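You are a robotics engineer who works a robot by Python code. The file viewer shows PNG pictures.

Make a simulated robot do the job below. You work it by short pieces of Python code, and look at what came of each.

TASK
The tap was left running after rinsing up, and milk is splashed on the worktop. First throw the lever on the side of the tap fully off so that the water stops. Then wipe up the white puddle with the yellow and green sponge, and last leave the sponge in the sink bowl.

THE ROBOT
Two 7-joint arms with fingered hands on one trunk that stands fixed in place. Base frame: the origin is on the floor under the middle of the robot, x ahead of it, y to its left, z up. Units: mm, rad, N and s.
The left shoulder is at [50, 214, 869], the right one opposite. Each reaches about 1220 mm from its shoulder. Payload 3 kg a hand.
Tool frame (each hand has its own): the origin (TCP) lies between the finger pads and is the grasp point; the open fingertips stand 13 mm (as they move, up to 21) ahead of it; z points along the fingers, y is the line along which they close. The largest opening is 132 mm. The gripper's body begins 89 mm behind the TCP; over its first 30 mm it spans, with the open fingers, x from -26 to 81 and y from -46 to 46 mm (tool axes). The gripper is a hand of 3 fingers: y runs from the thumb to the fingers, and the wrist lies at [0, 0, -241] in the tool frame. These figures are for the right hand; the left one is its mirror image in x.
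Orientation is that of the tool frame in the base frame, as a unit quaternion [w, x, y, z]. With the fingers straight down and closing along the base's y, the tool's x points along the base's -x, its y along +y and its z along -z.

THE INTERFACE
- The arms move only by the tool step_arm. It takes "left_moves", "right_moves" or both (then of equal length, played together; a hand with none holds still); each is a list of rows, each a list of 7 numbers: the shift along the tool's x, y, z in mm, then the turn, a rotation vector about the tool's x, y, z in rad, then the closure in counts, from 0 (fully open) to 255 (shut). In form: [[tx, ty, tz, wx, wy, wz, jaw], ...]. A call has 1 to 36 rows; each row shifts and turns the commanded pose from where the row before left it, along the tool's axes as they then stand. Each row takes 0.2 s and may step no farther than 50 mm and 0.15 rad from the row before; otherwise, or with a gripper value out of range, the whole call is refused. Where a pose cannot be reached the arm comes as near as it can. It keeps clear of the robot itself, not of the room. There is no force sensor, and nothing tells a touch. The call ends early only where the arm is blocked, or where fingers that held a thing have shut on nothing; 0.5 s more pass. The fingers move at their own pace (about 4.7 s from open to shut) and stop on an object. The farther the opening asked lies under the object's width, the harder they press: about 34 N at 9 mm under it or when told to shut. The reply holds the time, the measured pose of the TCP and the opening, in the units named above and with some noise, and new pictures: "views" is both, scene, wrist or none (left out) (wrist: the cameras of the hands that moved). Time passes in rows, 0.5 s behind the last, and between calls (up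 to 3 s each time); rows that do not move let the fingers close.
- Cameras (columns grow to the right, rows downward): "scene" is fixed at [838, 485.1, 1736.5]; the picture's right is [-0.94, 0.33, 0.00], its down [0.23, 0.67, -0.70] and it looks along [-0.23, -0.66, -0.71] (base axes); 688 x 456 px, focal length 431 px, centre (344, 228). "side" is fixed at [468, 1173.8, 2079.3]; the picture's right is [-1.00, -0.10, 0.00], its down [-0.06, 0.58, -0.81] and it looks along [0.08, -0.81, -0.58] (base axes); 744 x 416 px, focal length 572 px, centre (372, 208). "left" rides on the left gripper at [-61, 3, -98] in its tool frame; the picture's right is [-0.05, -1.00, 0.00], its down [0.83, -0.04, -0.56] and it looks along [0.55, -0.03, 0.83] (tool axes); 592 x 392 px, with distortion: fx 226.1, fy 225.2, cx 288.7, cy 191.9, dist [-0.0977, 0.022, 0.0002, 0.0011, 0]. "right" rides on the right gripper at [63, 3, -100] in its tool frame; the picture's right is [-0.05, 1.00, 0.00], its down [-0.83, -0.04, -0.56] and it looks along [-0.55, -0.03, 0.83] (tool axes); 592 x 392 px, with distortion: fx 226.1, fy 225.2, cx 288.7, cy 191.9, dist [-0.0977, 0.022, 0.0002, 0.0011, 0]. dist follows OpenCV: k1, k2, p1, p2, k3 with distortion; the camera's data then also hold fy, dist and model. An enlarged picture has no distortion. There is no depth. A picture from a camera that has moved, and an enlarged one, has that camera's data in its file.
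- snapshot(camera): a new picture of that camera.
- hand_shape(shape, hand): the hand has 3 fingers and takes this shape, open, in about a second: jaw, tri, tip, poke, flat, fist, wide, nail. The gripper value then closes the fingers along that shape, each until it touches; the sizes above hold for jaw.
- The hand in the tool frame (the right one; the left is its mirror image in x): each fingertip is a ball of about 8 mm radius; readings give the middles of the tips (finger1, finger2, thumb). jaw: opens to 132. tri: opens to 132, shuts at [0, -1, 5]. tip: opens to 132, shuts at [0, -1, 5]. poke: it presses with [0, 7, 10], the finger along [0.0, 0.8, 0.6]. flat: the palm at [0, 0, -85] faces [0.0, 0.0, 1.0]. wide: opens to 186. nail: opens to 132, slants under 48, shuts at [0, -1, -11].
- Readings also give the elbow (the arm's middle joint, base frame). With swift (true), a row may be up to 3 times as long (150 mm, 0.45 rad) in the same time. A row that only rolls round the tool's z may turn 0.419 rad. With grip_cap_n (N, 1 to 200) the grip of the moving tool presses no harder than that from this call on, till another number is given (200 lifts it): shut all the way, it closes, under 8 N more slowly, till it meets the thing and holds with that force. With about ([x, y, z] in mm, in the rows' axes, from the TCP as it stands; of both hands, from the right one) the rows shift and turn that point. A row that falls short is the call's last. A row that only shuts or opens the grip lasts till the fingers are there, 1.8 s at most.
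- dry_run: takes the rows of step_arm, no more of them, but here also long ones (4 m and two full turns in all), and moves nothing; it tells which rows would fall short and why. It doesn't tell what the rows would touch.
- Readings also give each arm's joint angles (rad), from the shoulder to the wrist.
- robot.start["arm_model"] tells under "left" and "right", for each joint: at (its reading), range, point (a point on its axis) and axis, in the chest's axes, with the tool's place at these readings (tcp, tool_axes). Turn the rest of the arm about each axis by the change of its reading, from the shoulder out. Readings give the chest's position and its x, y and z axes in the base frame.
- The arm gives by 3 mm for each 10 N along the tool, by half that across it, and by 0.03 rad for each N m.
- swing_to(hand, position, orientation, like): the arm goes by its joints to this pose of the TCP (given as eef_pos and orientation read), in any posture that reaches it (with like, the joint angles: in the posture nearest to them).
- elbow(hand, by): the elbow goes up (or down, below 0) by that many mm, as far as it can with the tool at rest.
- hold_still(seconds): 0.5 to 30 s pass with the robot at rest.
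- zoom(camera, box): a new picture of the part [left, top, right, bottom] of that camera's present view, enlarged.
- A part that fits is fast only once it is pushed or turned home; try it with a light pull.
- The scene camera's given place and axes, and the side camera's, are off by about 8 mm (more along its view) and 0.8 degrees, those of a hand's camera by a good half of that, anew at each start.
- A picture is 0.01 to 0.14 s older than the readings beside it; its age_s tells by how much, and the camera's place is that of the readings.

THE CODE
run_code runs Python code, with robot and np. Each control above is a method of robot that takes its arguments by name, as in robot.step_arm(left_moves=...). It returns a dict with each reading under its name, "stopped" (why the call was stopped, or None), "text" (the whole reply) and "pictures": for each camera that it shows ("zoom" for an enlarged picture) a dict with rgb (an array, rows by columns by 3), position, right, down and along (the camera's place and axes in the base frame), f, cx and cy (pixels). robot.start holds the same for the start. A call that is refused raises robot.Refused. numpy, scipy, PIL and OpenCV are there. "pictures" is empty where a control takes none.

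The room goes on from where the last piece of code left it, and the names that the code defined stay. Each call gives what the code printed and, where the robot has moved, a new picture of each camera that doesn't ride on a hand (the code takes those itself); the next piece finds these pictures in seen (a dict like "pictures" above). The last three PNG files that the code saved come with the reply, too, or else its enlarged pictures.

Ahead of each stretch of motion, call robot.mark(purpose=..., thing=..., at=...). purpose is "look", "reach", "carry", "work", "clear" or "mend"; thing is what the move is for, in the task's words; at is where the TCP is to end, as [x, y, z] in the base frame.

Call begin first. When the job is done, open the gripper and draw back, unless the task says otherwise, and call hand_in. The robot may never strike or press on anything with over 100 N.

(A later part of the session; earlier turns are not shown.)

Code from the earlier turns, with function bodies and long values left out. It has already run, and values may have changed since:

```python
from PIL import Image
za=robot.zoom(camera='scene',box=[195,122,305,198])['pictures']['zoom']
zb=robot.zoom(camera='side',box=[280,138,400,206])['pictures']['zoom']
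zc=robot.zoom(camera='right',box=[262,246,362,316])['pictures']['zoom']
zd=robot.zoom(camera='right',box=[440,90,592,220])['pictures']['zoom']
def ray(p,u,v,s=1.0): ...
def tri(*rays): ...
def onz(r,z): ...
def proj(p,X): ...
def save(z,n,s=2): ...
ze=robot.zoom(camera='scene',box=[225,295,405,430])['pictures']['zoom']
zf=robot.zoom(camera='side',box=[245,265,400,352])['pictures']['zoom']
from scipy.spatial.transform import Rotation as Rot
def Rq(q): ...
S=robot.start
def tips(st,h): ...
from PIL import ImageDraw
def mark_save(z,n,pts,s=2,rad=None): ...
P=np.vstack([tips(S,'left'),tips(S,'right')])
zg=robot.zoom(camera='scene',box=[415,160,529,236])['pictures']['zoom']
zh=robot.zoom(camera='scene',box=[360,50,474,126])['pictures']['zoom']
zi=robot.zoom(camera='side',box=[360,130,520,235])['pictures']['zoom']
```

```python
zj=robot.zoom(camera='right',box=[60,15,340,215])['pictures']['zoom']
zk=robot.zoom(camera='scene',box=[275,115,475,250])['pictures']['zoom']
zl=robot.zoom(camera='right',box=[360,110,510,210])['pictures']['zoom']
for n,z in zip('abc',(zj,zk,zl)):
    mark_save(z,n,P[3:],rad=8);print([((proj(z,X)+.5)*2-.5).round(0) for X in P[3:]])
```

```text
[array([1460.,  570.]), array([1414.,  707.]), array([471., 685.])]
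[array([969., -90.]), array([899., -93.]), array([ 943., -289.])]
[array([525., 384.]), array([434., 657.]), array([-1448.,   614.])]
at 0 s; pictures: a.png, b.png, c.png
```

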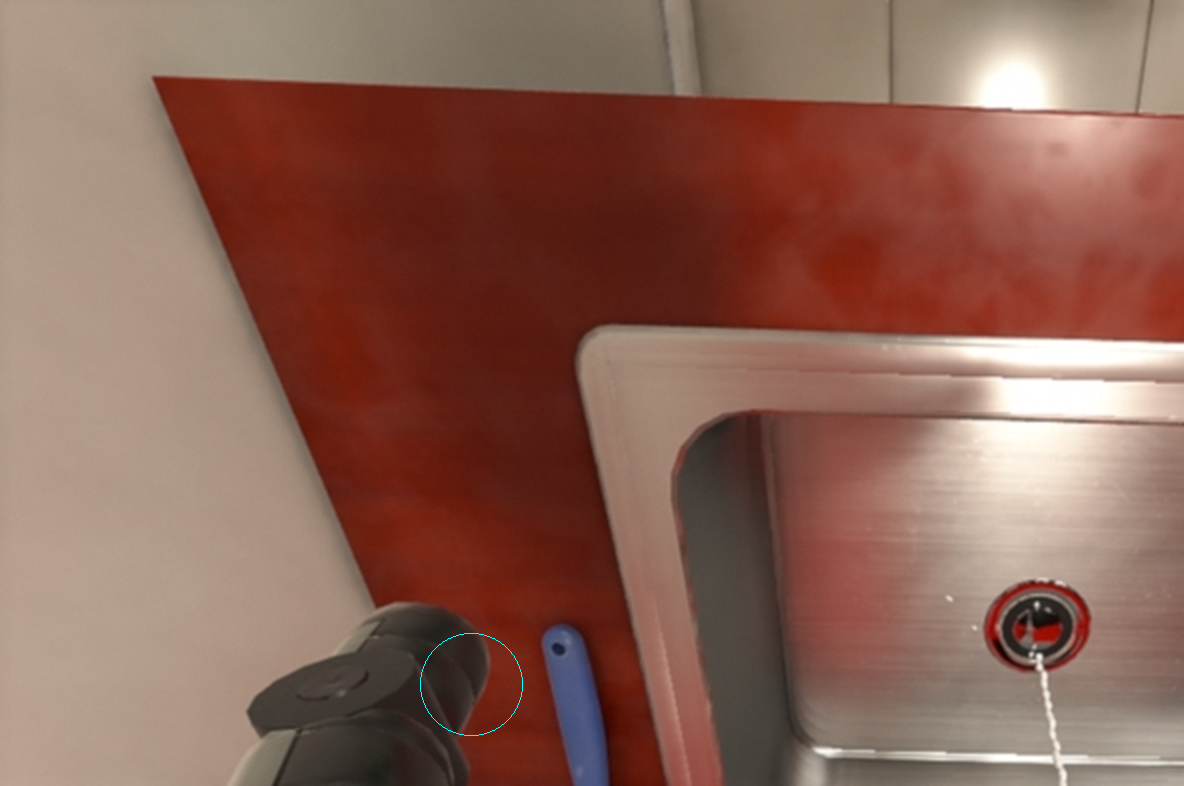

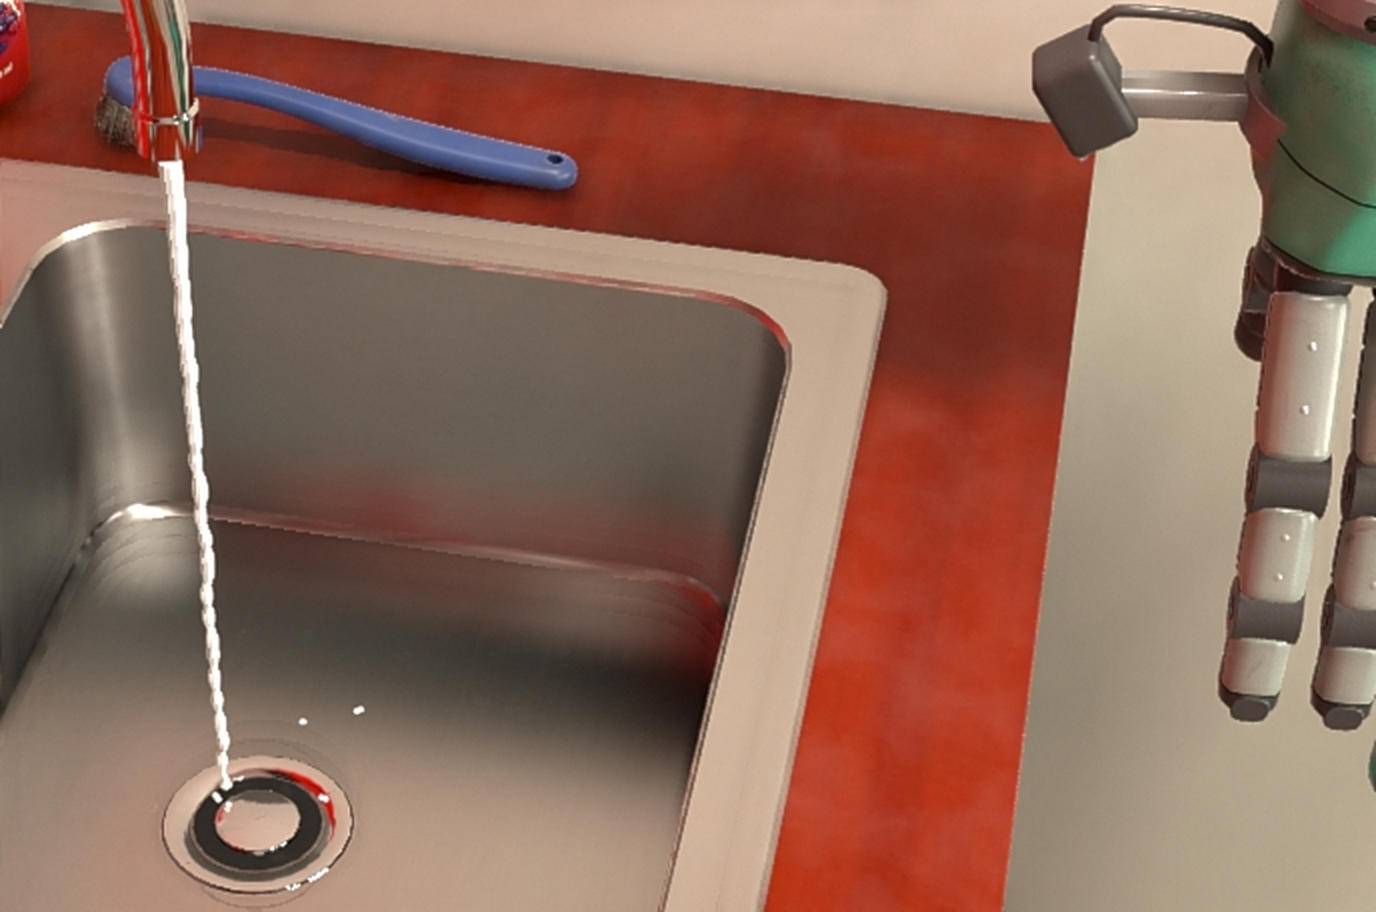

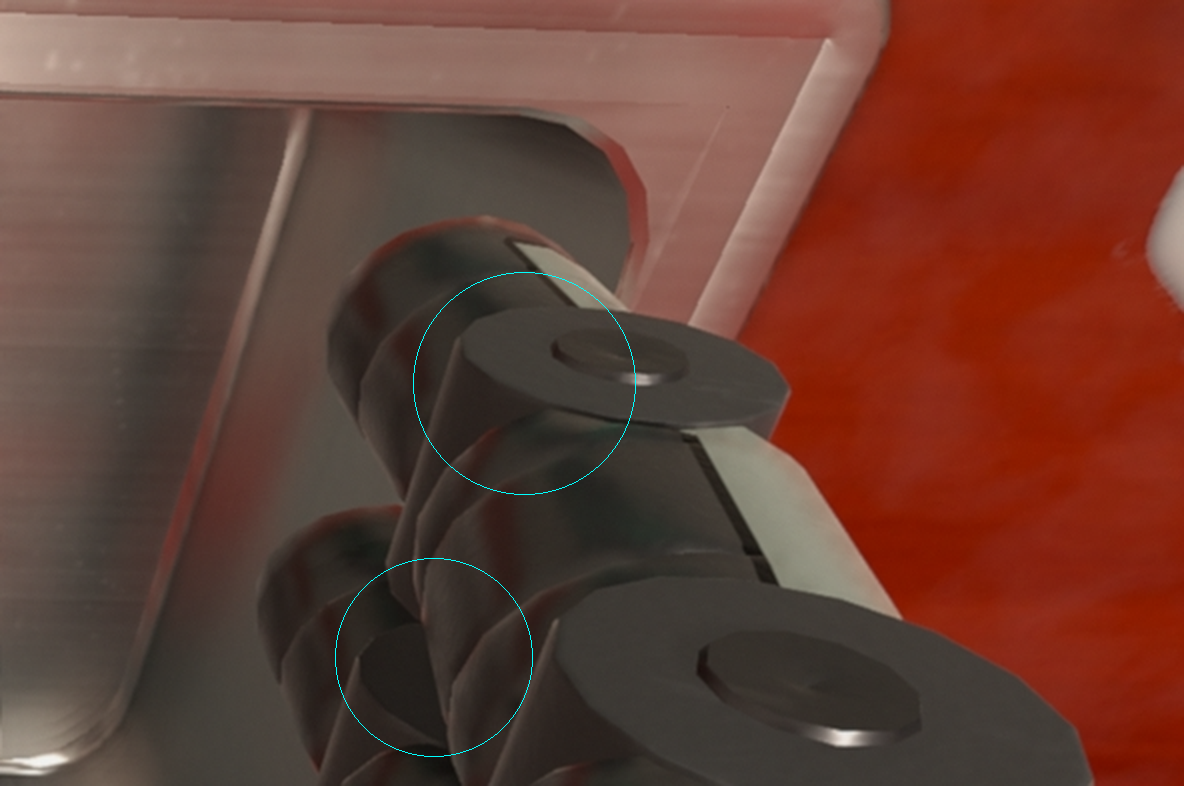

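```python
from scipy.optimize import least_squares
for z in (za,ze,zg,zh,zk): z['cam']='scene'
for z in (zb,zf,zi): z['cam']='side'
for z in (zc,zd,zj,zl): z['cam']='right'
CORR={c:np.zeros(6) for c in ('scene','side','right','left')}
def fix(p,cam=None,c=None):
    cam=cam or p['cam']
    c=CORR[cam] if c is None else c
    A=np.array([p['right'],p['down'],p['along']]).T
    A2=A@Rot.from_rotvec(c[3:]).as_matrix()
    q=dict(p);q['position']=np.array(p['position'])+A@c[:3];q['right'],q['down'],q['along']=A2.T
    return q
known=[(P[0],zg,521,680,6),(P[1],zg,686,697,6),(P[2],zg,545,51,6),(P[3],zh,700,702,6),(P[4],zh,581,695,6),
(P[0],zi,526,742,4),(P[1],zi,591,768,4),(P[2],zi,773,524,3),(P[3],zi,842,202,3),(P[5],zi,977,35,3),
(P[3],zl,459,333,15),(P[4],zl,373,606,15),(P[5],zj,430,654,8)]
free={'tip':[(za,777,160,2),(zb,841,187,2),(zc,372,625,2)],
'collar':[(za,543,515,5),(zb,590,420,5),(zc,634,480,8)],
'hole':[(zj,558,648,2),(zk,555,159,2)],
'drain':[(zj,1037,625,2),(zk,258,824,3)],
'Tcorner':[(zj,152,76,2),(zi,1331,478,2)],
'TsA':[(ze,240,478,4),(zf,232,340,4),(zd,765,685,4)],
'TsB':[(ze,352,466,4),(zf,328,361,4),(zd,787,627,4)],
'Td1':[(ze,757,183,5),(zf,845,267,5),(zd,644,398,5)],
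'Td2':[(ze,873,101,5),(zf,1002,235,5),(zd,587,316,5)],
'Td3':[(ze,1014,260,3),(zf,1051,410,3),(zd,846,150,3)]}
cams=['scene','side','right','left']
def BA():
    names=list(free)
    x0=np.concatenate([np.zeros(24),[890]]+[tri(*[ray(o[0],o[1],o[2],2) for o in free[n]])[0] for n in names])
    def res(x):
        C={c:x[6*i:6*i+6] for i,c in enumerate(cams)};r=[]
        for c in cams:
            s=np.array([6,6,10,.01,.01,.01])*(1 if c in('scene','side') else .55)
            r+=list(C[c]/s)
        def ob(X,z,u,v,s): return list((((proj(fix(z,c=C[z['cam']]),X)+.5)*2-.5)-[u,v])/s)
        for X,z,u,v,s in known: r+=ob(X,z,u,v,s)
        for i,n in enumerate(names):
            X=x[25+3*i:28+3*i]
            for o in free[n]: r+=ob(X,*o)
            if n[0]=='T': r.append((X[2]-x[24])/.4)
        return np.array(r)
    sol=least_squares(res,x0,x_scale='jac')
    cov=np.linalg.inv(sol.jac.T@sol.jac);sd=np.sqrt(np.diag(cov))
    for i,c in enumerate(cams): CORR[c]=sol.x[6*i:6*i+6];print(c,CORR[c])
    print('zt',sol.x[24],sd[24],'cost',2*sol.cost,len(sol.fun)-len(x0),'max',np.abs(sol.fun).max())
    out={}
    for i,n in enumerate(names): out[n]=sol.x[25+3*i:28+3*i];print(n,out[n],sd[25+3*i:28+3*i])
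    return sol.x[24],out
ZT,PT=BA()
def T(*obs): return tri(*[ray(fix(z),u,v,2) for z,u,v in obs])
print('root',T((za,674,437),(zb,739,394),(zc,385,378)))
print('spout',T((za,1266,178),(zb,1102,262),(zc,845,495)))
print('base',T((za,598,780),(zb,602,652),(zc,603,195)))
print('sponge',[T((ze,*a),(zf,*b)) for a,b in (((536,464),(472,384)),((755,466),(661,450)),((741,790),(497,680)),((504,786),(297,604)))])
```

```text
scene [ 3.425 -3.827 -5.133  0.008 -0.004 -0.011]
side [-1.11  -2.439 -7.778  0.007  0.    -0.003]
right [ 4.853  3.621  1.919 -0.003  0.005 -0.005]
left [-0. -0.  0.  0. -0.  0.]
zt 910.5940659188509 1.8178362672943176 cost 19.660911312695262 55 max 1.4705235473167368
tip [ 729.712 -596.712 1057.467] [1.508 1.653 1.615]
collar [ 801.486 -562.113  994.377] [1.969 2.633 2.331]
hole [ 397.846 -683.589  924.905] [1.323 3.27  3.276]
drain [ 623.913 -457.505  739.586] [2.173 2.504 3.485]
Tcorner [ 114.288 -641.637  910.594] [1.726 2.534 1.84 ]
TsA [881.345  18.79  910.623] [2.362 1.993 1.867]
TsB [849.314  24.827 910.584] [2.244 1.952 1.864]
Td1 [701.184 -31.794 910.575] [1.868 1.865 1.842]
Td2 [654.72  -50.662 910.567] [1.757 1.809 1.835]
Td3 [630.514  22.573 910.62 ] [1.534 1.667 1.812]
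root (array([ 764.4, -610.9,  974.9]), [0.1, 0.6, 0.6])
spout (array([ 639.1, -464.5, 1116. ]), [0.4, 0.8, 1.2])
base (array([ 801.5, -562.3,  911.9]), [0.2, 0.5, 0.7])
sponge [(array([796.3,  58.3, 939.9]), [0.0, 0.0]), (array([735.5,  81.2, 942.7]), [0.4, 0.4]), (array([765.8, 169.2, 939.3]), [0.2, 0.2]), (array([827. , 147.9, 939.9]), [0.2, 0.2])]
at 0 s; pictures: none, as the robot has not moved
```

```python
sc=dict(S['pictures']['scene'],cam='scene');sd=dict(S['pictures']['side'],cam='side');rc=dict(S['pictures']['right'],cam='right')
def Z(z,u,v,h=None,s=2): return onz(ray(fix(z),u,v,s),ZT if h is None else h)
E=np.array([Z(zj,152,76),Z(zj,1183,114),Z(ze,1370,0),Z(ze,1259,911),Z(zk,1005,911)])
print(E)
d=np.linalg.svd(E-E.mean(0))[2][0];d*=np.sign(d[1]);print(d,np.degrees(np.arctan2(d[0],d[1])))
bv=np.array([d[0],d[1],0]);av=np.array([d[1],-d[0],0]);M=np.array([av,bv,[0,0,1]])
rm=lambda X:(M@np.array(X)).round(1)
W=lambda a,b,z:M.T@np.array([a,b,z],float)
print('edge',[rm(e) for e in E])
for n in PT: print(n,rm(PT[n]))
print('root',rm([764.4,-610.9,974.9]),'spout',rm([639.1,-464.5,1116]))
print('wall',rm(Z(zc,0,440)),rm(Z(zc,1100,452)),rm(Z(za,35,900)),rm(Z(za,650,30)))
print('bowl rim',rm(Z(zj,900,415)),rm(Z(zj,690,600)),rm(Z(zl,630,240)),rm(Z(zc,300,55)))
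print('arch top',rm(tri(ray(fix(sc),255,79),ray(fix(sd),343,111))[0]))
print('bottle top',rm(tri(ray(fix(sc),260,69),ray(fix(sd),373,105),ray(fix(rc),179,349))[0]))
zm=robot.zoom(camera='side',box=[60,0,420,200])['pictures']['zoom'];zm['cam']='side';save(zm,'a')
zn=robot.zoom(camera='scene',box=[0,0,420,280])['pictures']['zoom'];zn['cam']='scene';save(zn,'b')
```

```text
[[ 114.168 -641.707  910.594]
 [ 335.803 -269.699  910.594]
 [ 476.058  -35.516  910.594]
 [ 637.476  234.865  910.594]
 [ 399.273 -161.752  910.594]]
[ 0.513  0.859 -0.   ] 30.839436951944087
edge [array([ 427. , -492.4,  910.6]), array([426.6, -59.4, 910.6]), array([427. , 213.5, 910.6]), array([426.9, 528.4, 910.6]), array([425.7,  65.8, 910.6])]
tip [ 932.4 -138.3 1057.5]
collar [976.3 -71.8 994.4]
hole [ 692.  -383.   924.9]
drain [770.2 -73.  739.6]
Tcorner [ 427.1 -492.3  910.6]
TsA [747.1 467.9 910.6]
TsB [716.5 456.7 910.6]
Td1 [618.3 332.2 910.6]
Td2 [588.1 292.1 910.6]
Td3 [529.8 342.6 910.6]
root [ 969.5 -132.7  974.9] spout [ 786.9  -71.2 1116. ]
wall [1096.9 -241.1  910.6] [1093.7   88.5  910.6] [1094.1   -0.   910.6] [1093.6 -407.1  910.6]
bowl rim [ 555.3 -180.6  910.6] [ 665.3 -304.9  910.6] [589.1 154.5 910.6] [ 925.7 -155.2  910.6]
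arch top [ 870.7  -42.9 1278.5]
bottle top [1003.6 -385.5 1135.4]
at 0 s; pictures: a.png, b.png
```

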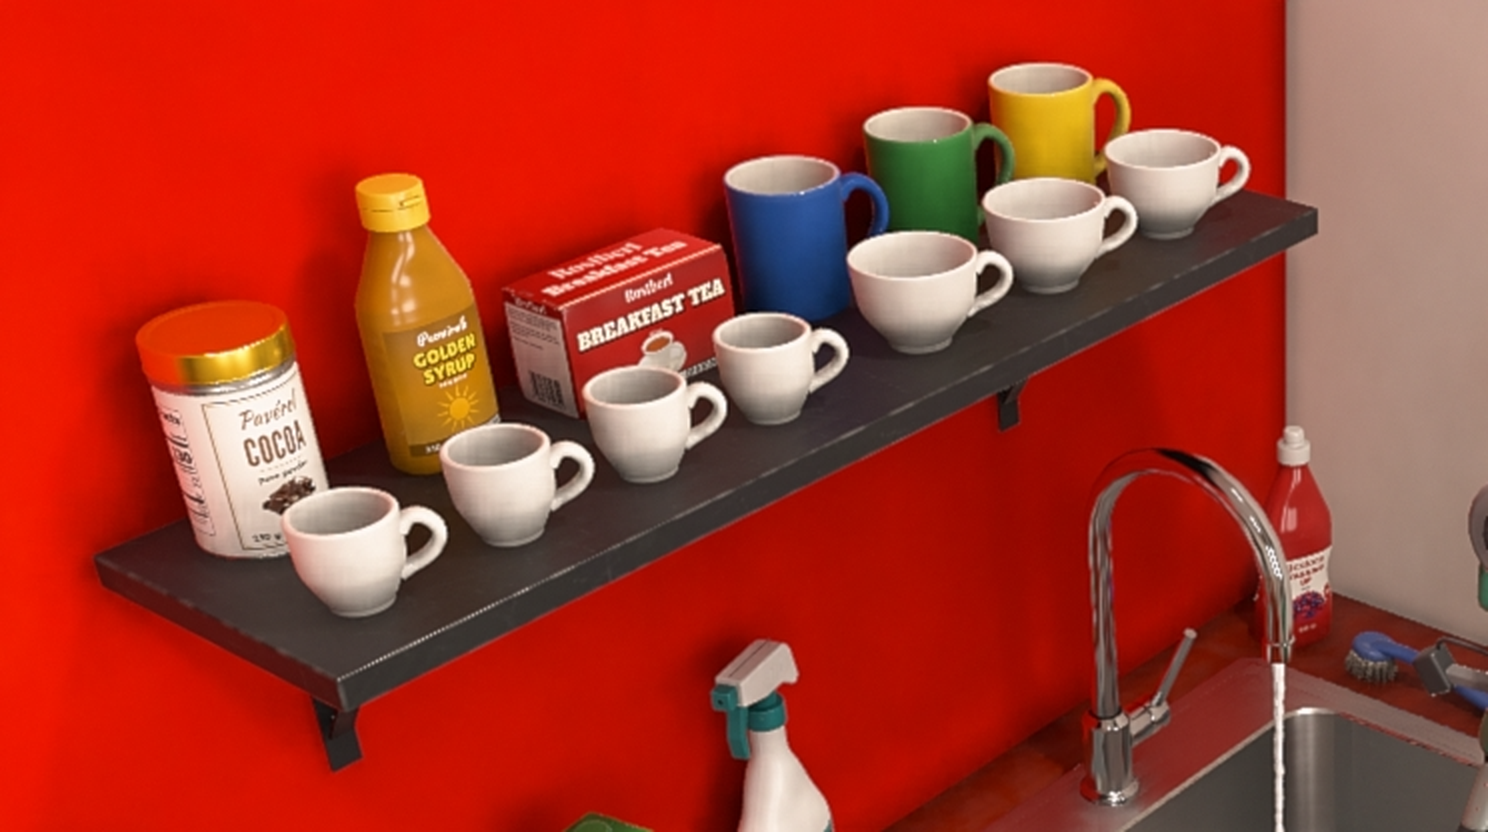

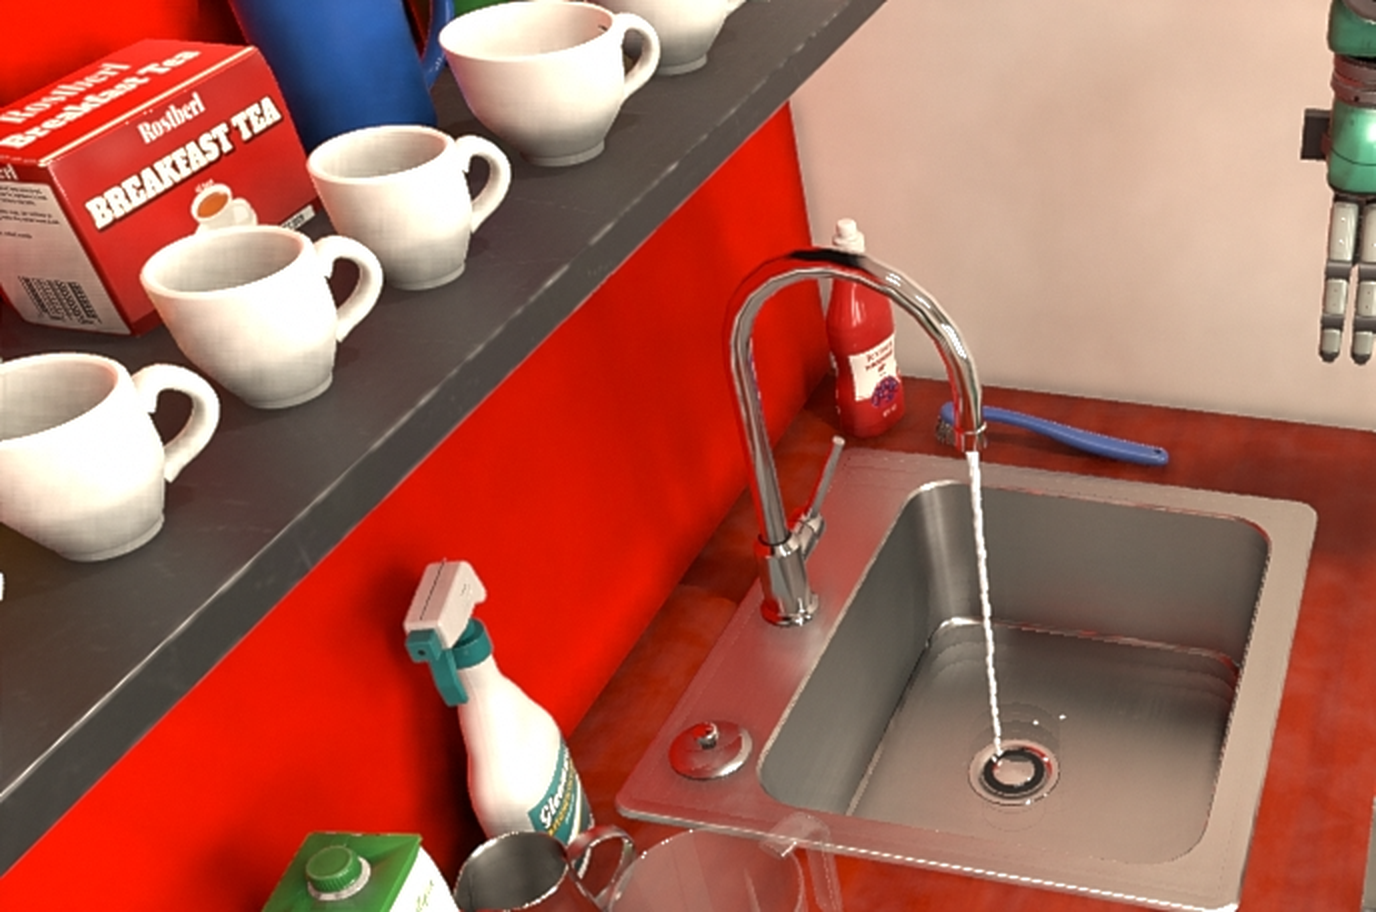

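```python
o,d=ray(fix(zm),95,560,2);X=o+d*(1094-av@o)/(av@d);print('shelf',rm(X),rm(Z(zm,340,682,X[2])),rm(Z(zm,1317,210,X[2])))
from scipy.spatial.transform import Slerp
CMD={}
for h in ('left','right'):
    m=S['arm_model'][h];CMD[h]=(np.array(m['tcp'])+[0,0,954.],Rot.from_matrix(np.array(m['tool_axes']).T).as_matrix())
def rows_from(start,poses):
    p,R=start;rows=[]
    for q,Q,j in poses:
        rows.append([float(x) for x in list(R.T@(q-p))+list(Rot.from_matrix(R.T@Q).as_rotvec())]+[int(round(j))]);p,R=q,Q
    return rows
def bez(ctrl,t):
    c=[np.array(x,float) for x in ctrl]
    while len(c)>1: c=[a*(1-t)+b*t for a,b in zip(c,c[1:])]
    return c[0]
ease=lambda t:0.5-0.5*np.cos(np.pi*np.clip(t,0,1))
def path(start,ctrl,R1,n,j,r0=0,r1=1,j0=None):
    p,R=start;sl=Slerp([0,1],Rot.from_matrix([R,R1]));out=[]
    for i in range(1,n+1):
        t=i/n
        out.append((bez([p]+list(ctrl),ease(t)),sl(ease((t-r0)/(r1-r0))).as_matrix(),j if j0 is None else j0+(j-j0)*t))
    return out
LAST=S
def go(h,poses,**k):
    global LAST
    rows=rows_from(CMD[h],poses)
    r=robot.step_arm(**{h+'_moves':rows},**k);LAST=r
    CMD[h]=(poses[-1][0],poses[-1][1])
    e=Rot.from_matrix(Rq(r[h+'_orientation'])@CMD[h][1].T).as_rotvec()
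    print('t',r['t'],'stopped',r['stopped'],'cmd',rm(CMD[h][0]),'meas',rm(r[h+'_eef_pos']),'rot err',M@e,'gap',r[h+'_finger_gap'],r[h+'_fingertips'],r[h+'_joint angles'])
    return r
def dry(h,poses):
    rows=rows_from(CMD[h],poses);a=np.array(rows)
    print('max step',np.linalg.norm(a[:,:3],axis=1).max(),np.linalg.norm(a[:,3:6],axis=1).max())
    print(robot.dry_run(**{h+'_moves':rows})['text'])
Rdown=np.array([-av,bv,[0,0,-1]]).T
def ori(yaw=0,pitch=0,roll=0):
    return Rot.from_rotvec([0,0,np.radians(yaw)]).as_matrix()@Rot.from_rotvec(-bv*np.radians(pitch)).as_matrix()@Rdown@Rot.from_rotvec([0,0,np.radians(roll)]).as_matrix()
for pit in (65,75,85):
    Rl=ori(18,pit);print(M@Rl)
    pl=path(CMD['right'],[W(620,-215,1150),W(780,-185,1065),W(895,-148,1030)],Rl,22,255,0,.85)
    dry('right',pl+[(W(965,-140,1035),Rl,255)])
```

```text
shelf [1094.   677.9 1426.7] [ 860.2  676.2 1426.7] [ 862.8 -224.  1426.7]
[[-0.402 -0.309  0.862]
 [-0.131  0.951  0.28 ]
 [-0.906  0.    -0.423]]
max step 70.63285354564121 0.09703023060534881
every row is in reach
right fingertips at the last pose, as now bent (base frame): [[773.0, -543.0, 1022.0], [783.0, -545.0, 1044.0], [744.0, -689.0, 1033.0]]
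[[-0.246 -0.309  0.919]
 [-0.08   0.951  0.298]
 [-0.966 -0.    -0.259]]
max step 70.63285354564123 0.11135697044764362
every row is in reach
right fingertips at the last pose, as now bent (base frame): [[775.0, -543.0, 1022.0], [781.0, -544.0, 1045.0], [744.0, -689.0, 1034.0]]
[[-0.083 -0.309  0.947]
 [-0.027  0.951  0.308]
 [-0.996 -0.    -0.087]]
max step 70.63285354564124 0.12574594437196063
every row is in reach
right fingertips at the last pose, as now bent (base frame): [[777.0, -544.0, 1023.0], [779.0, -544.0, 1047.0], [744.0, -689.0, 1035.0]]
at 0 s; pictures: scene, side
```

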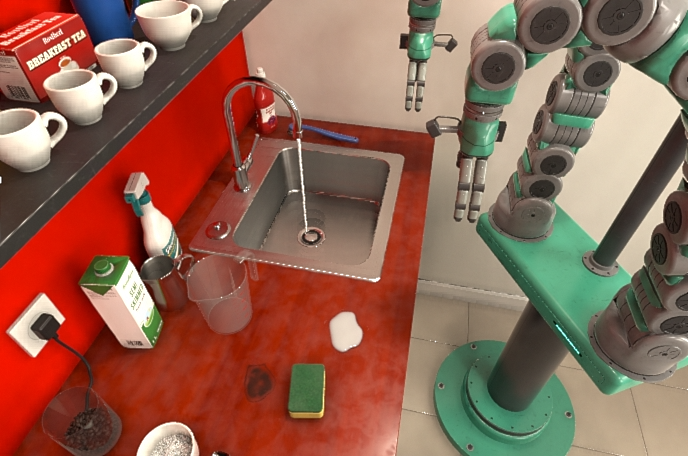

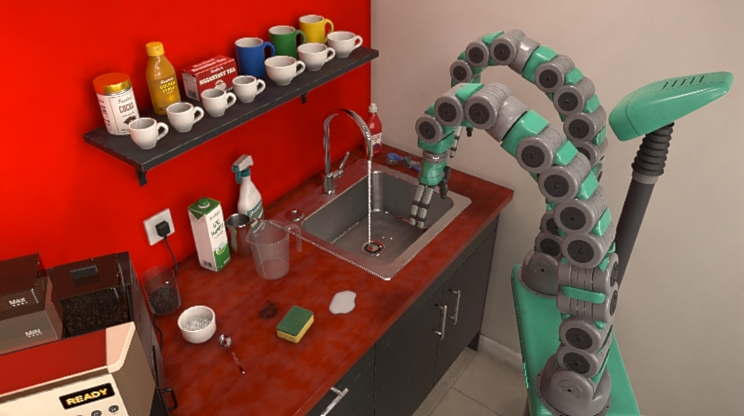

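```python
Rl=ori(15,80)
pre=W(898,-139,1021)
pl=path(CMD['right'],[W(620,-215,1150),W(790,-175,1030),pre],Rl,22,255,0,.9)
dry('right',pl)
robot.mark(purpose='reach',thing='the lever on the side of the tap',at=pre.round().tolist())
r=go('right',pl,views='wrist')
w1=r['pictures']['right'];w1['cam']='right'
P1=tips(r,'right')
mark_save(fix(w1),'a',list(P1)+[PT['tip']],rad=8)
u,v=proj(fix(w1),PT['tip']);print(u,v)
zo=robot.zoom(camera='right',box=[int(u-75),int(v-85),int(u+75),int(v+15)])['pictures']['zoom'];zo['cam']='right';mark_save(fix(zo),'b',list(P1)+[PT['tip']],rad=8)
zp=robot.zoom(camera='side',box=[280,138,400,206])['pictures']['zoom'];zp['cam']='side';mark_save(fix(zp),'c',list(P1)+[PT['tip']],rad=8)
```

```text
max step 34.997759145013646 0.11126369130286223
every row is in reach
right fingertips at the last pose, as now bent (base frame): [[723.0, -509.0, 1008.0], [727.0, -510.0, 1032.0], [683.0, -653.0, 1020.0]]
t 4.9 stopped None cmd [ 898. -139. 1021.] meas [ 896.1 -137.5 1022.3] rot err [ 0.004  0.001 -0.   ] gap 7.5 [[12.3, 9.9, 6.0], [-12.6, 8.9, 6.5], [-0.2, -17.1, 4.6]] [0.548, 0.168, 0.398, 0.548, -0.634, -0.25, -1.958]
271.01702179527445 208.8259663665001
at 5 s; pictures: scene, side, a.png, b.png, c.png
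```

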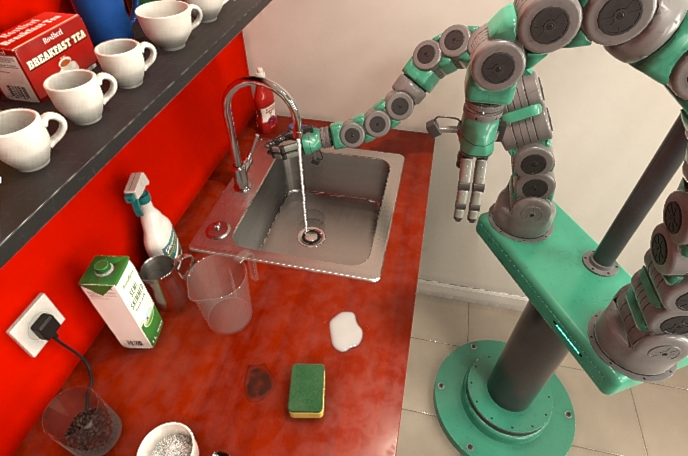

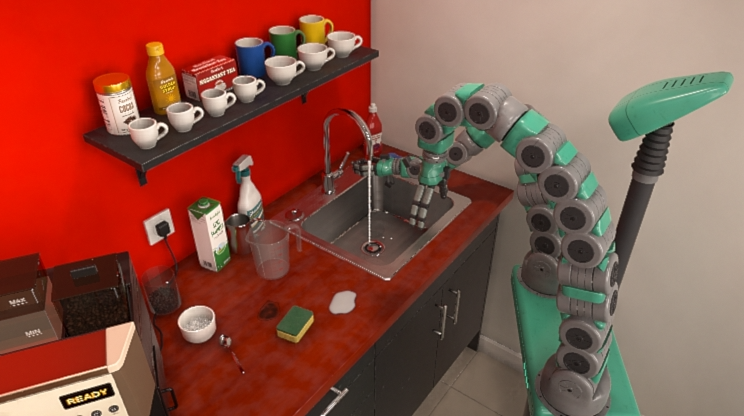

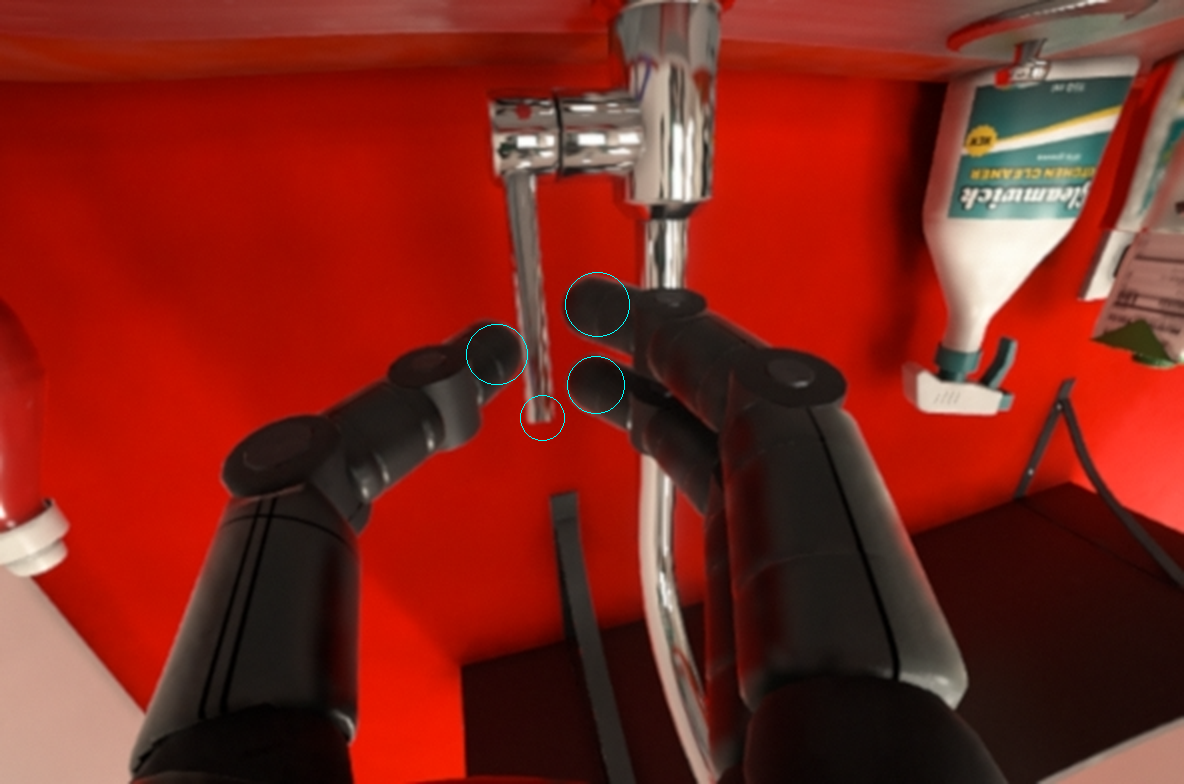

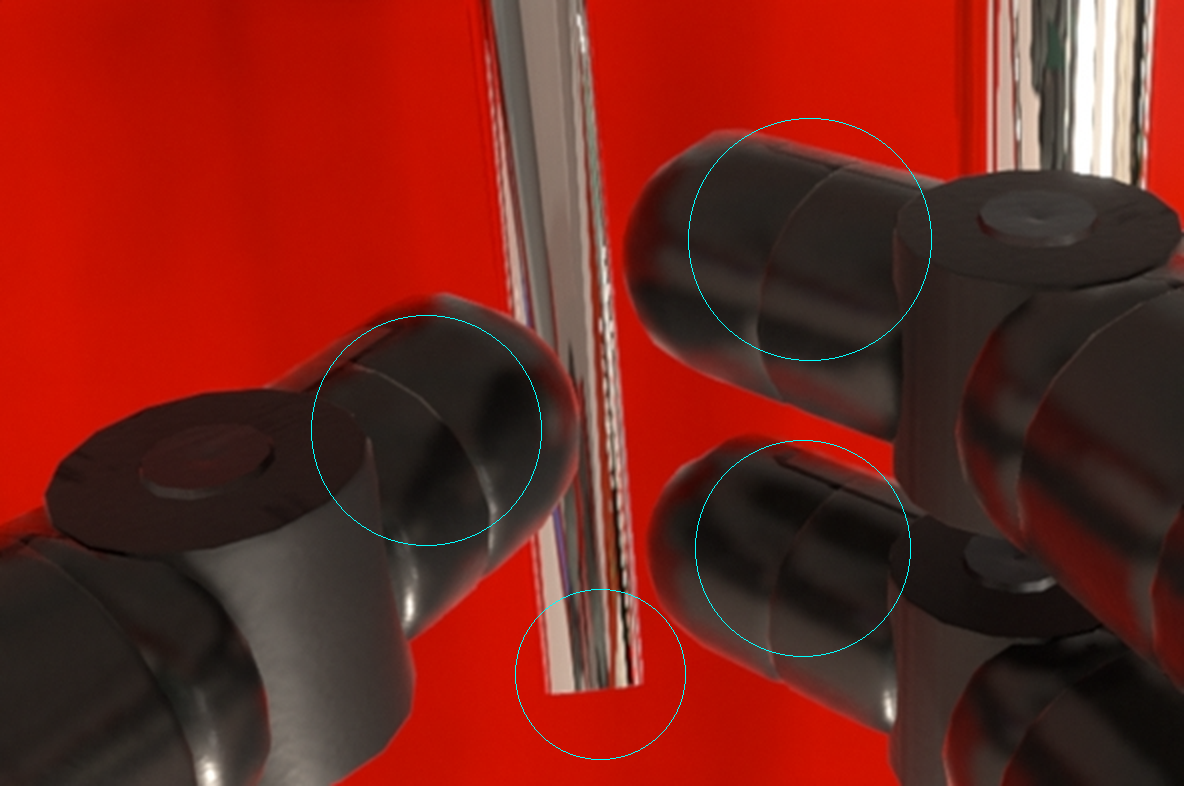

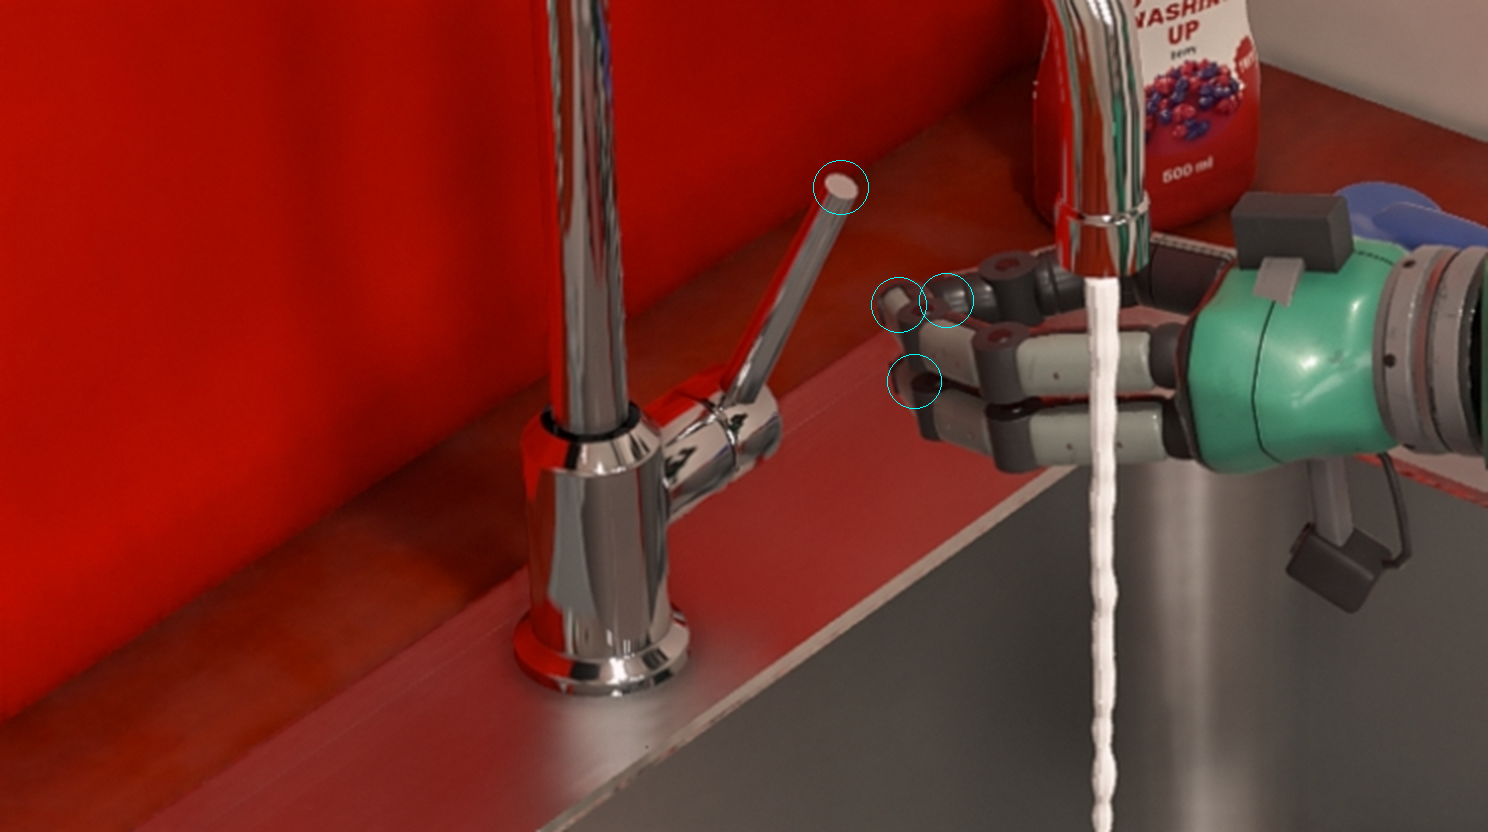

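```python
end=W(959,-140.5,1035)
pl=path(CMD['right'],[W(922,-140.5,1020),W(940,-140.5,1034),end],Rl,12,255)
robot.mark(purpose='work',thing='the lever on the side of the tap',at=end.round().tolist())
r=go('right',pl,views='wrist')
w2=r['pictures']['right'];w2['cam']='right'
P1=tips(r,'right');up=W(976.3,-138.3,1066.9)
mark_save(fix(w2),'a',list(P1)+[up],rad=8)
zq=robot.zoom(camera='scene',box=[190,112,304,188])['pictures']['zoom'];zq['cam']='scene';mark_save(fix(zq),'b',list(P1)+[up],rad=8)
zp=robot.zoom(camera='side',box=[280,130,404,200])['pictures']['zoom'];zp['cam']='side';mark_save(fix(zp),'c',list(P1)+[up],rad=8)
```

```text
t 7.8 stopped None cmd [ 959.  -140.5 1035. ] meas [ 957.  -140.2 1034.7] rot err [0.002 0.    0.003] gap 0.2 [[11.5, 2.0, 5.0], [-11.1, 4.5, 6.2], [-0.5, -7.1, 3.2]] [0.391, 0.187, 0.449, 0.469, -0.728, -0.195, -1.84]
at 10 s; pictures: scene, side, a.png, b.png, c.png
```

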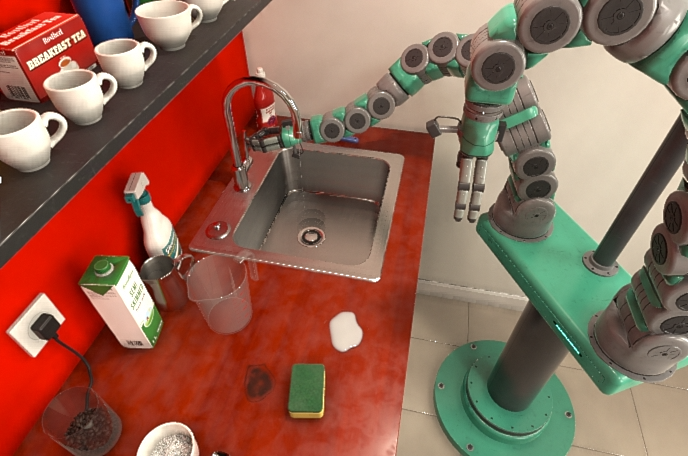

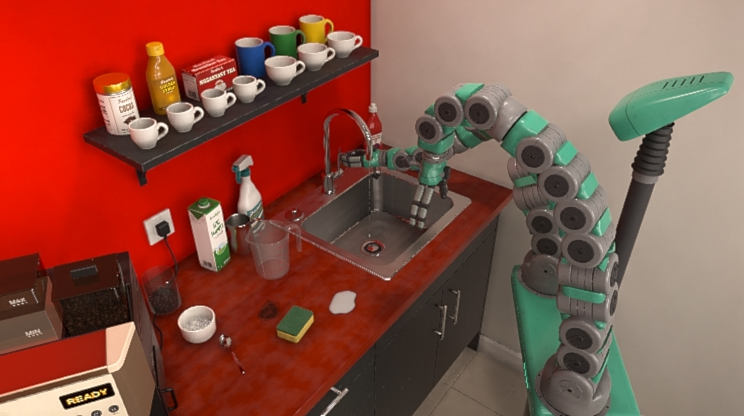

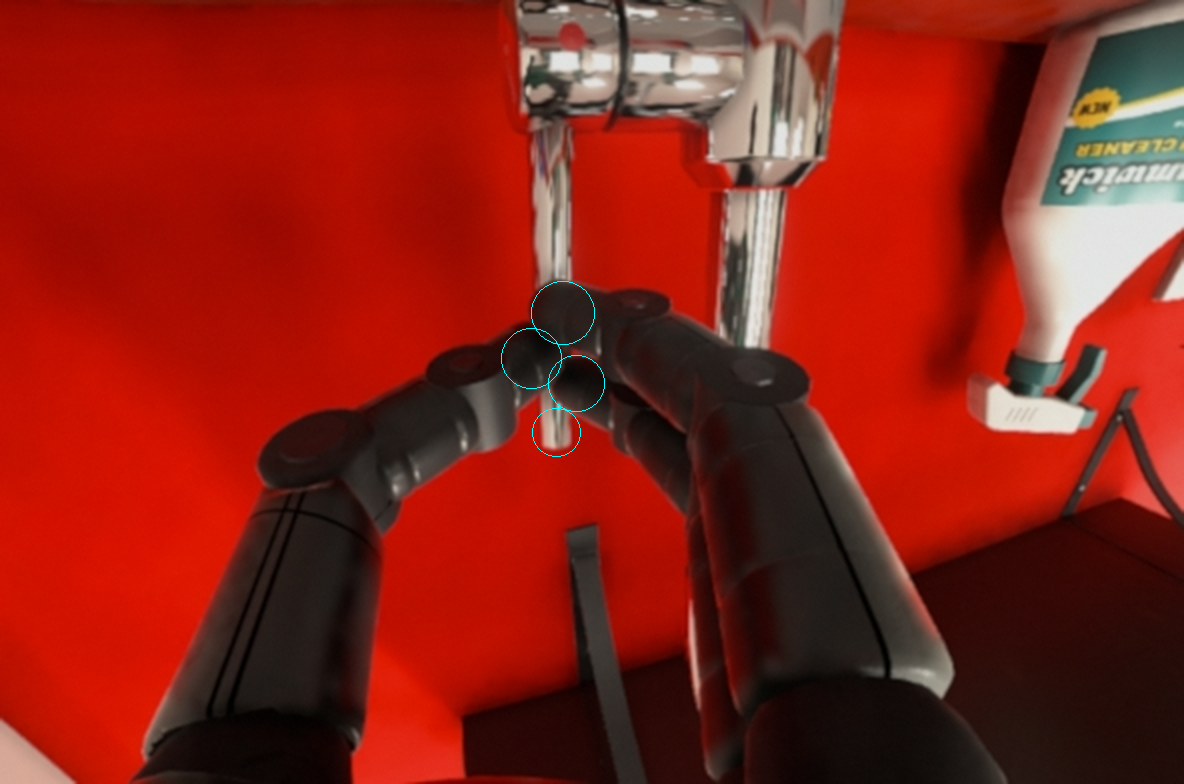

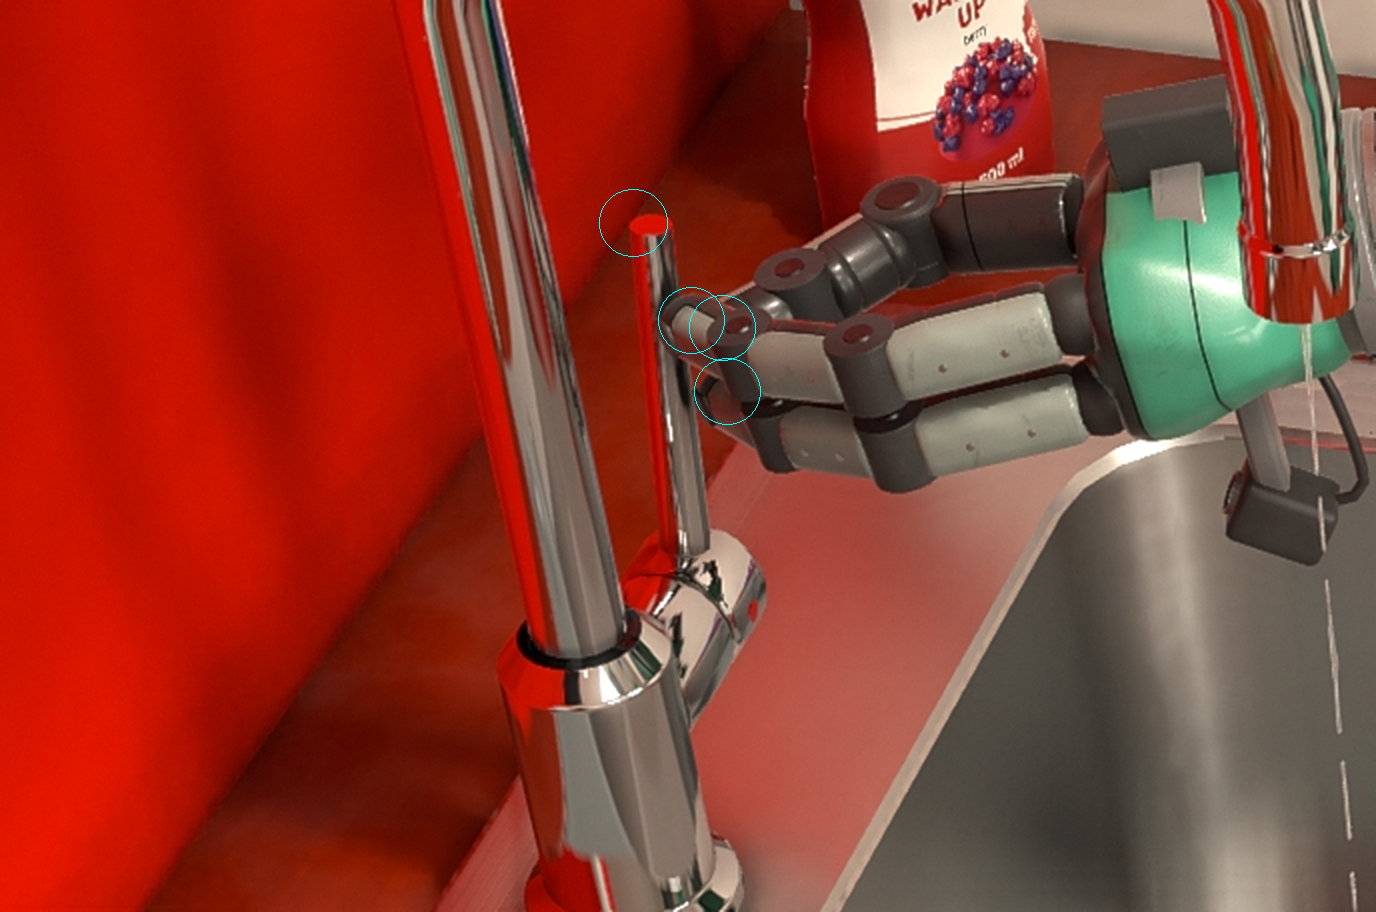

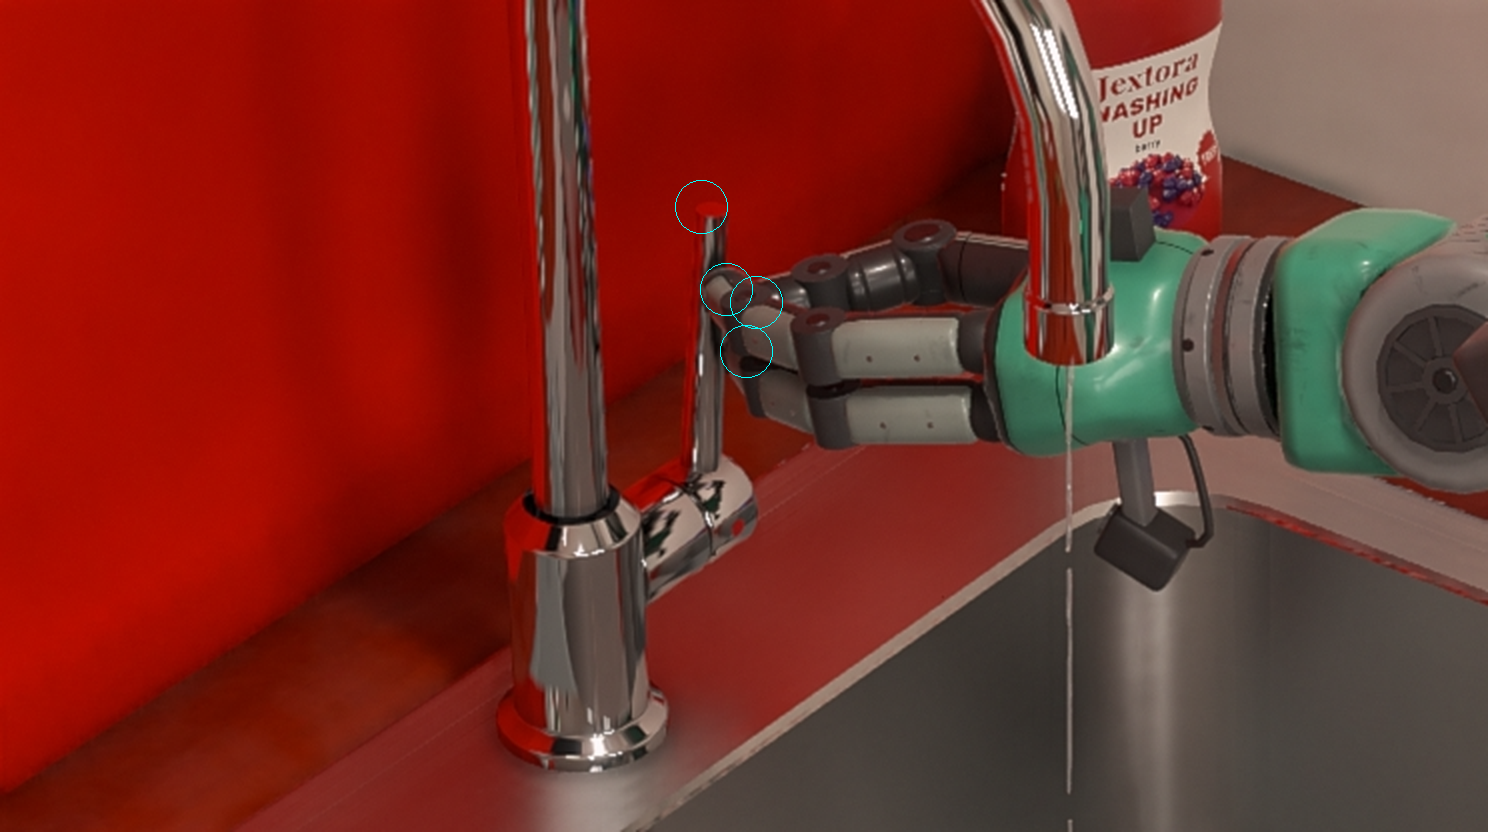

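```python
end=W(966,-140.5,1035)
pl=path(CMD['right'],[end],Rl,3,255)
robot.mark(purpose='work',thing='the lever on the side of the tap',at=end.round().tolist())
r=go('right',pl)
P1=tips(r,'right')
zq=robot.zoom(camera='scene',box=[190,112,304,188])['pictures']['zoom'];zq['cam']='scene';mark_save(fix(zq),'b',list(P1)+[up],rad=8)
zp=robot.zoom(camera='side',box=[280,130,404,200])['pictures']['zoom'];zp['cam']='side';mark_save(fix(zp),'c',list(P1)+[up],rad=8)
```

```text
t 11.0 stopped None cmd [ 966.  -140.5 1035. ] meas [ 961.  -139.9 1032.9] rot err [0.003 0.001 0.007] gap 0.2 [[12.3, 1.6, 3.9], [-11.1, 4.5, 6.2], [-0.1, -6.0, 2.4]] [0.379, 0.19, 0.449, 0.463, -0.737, -0.19, -1.822]
at 11 s; pictures: scene, side, b.png, c.png
```

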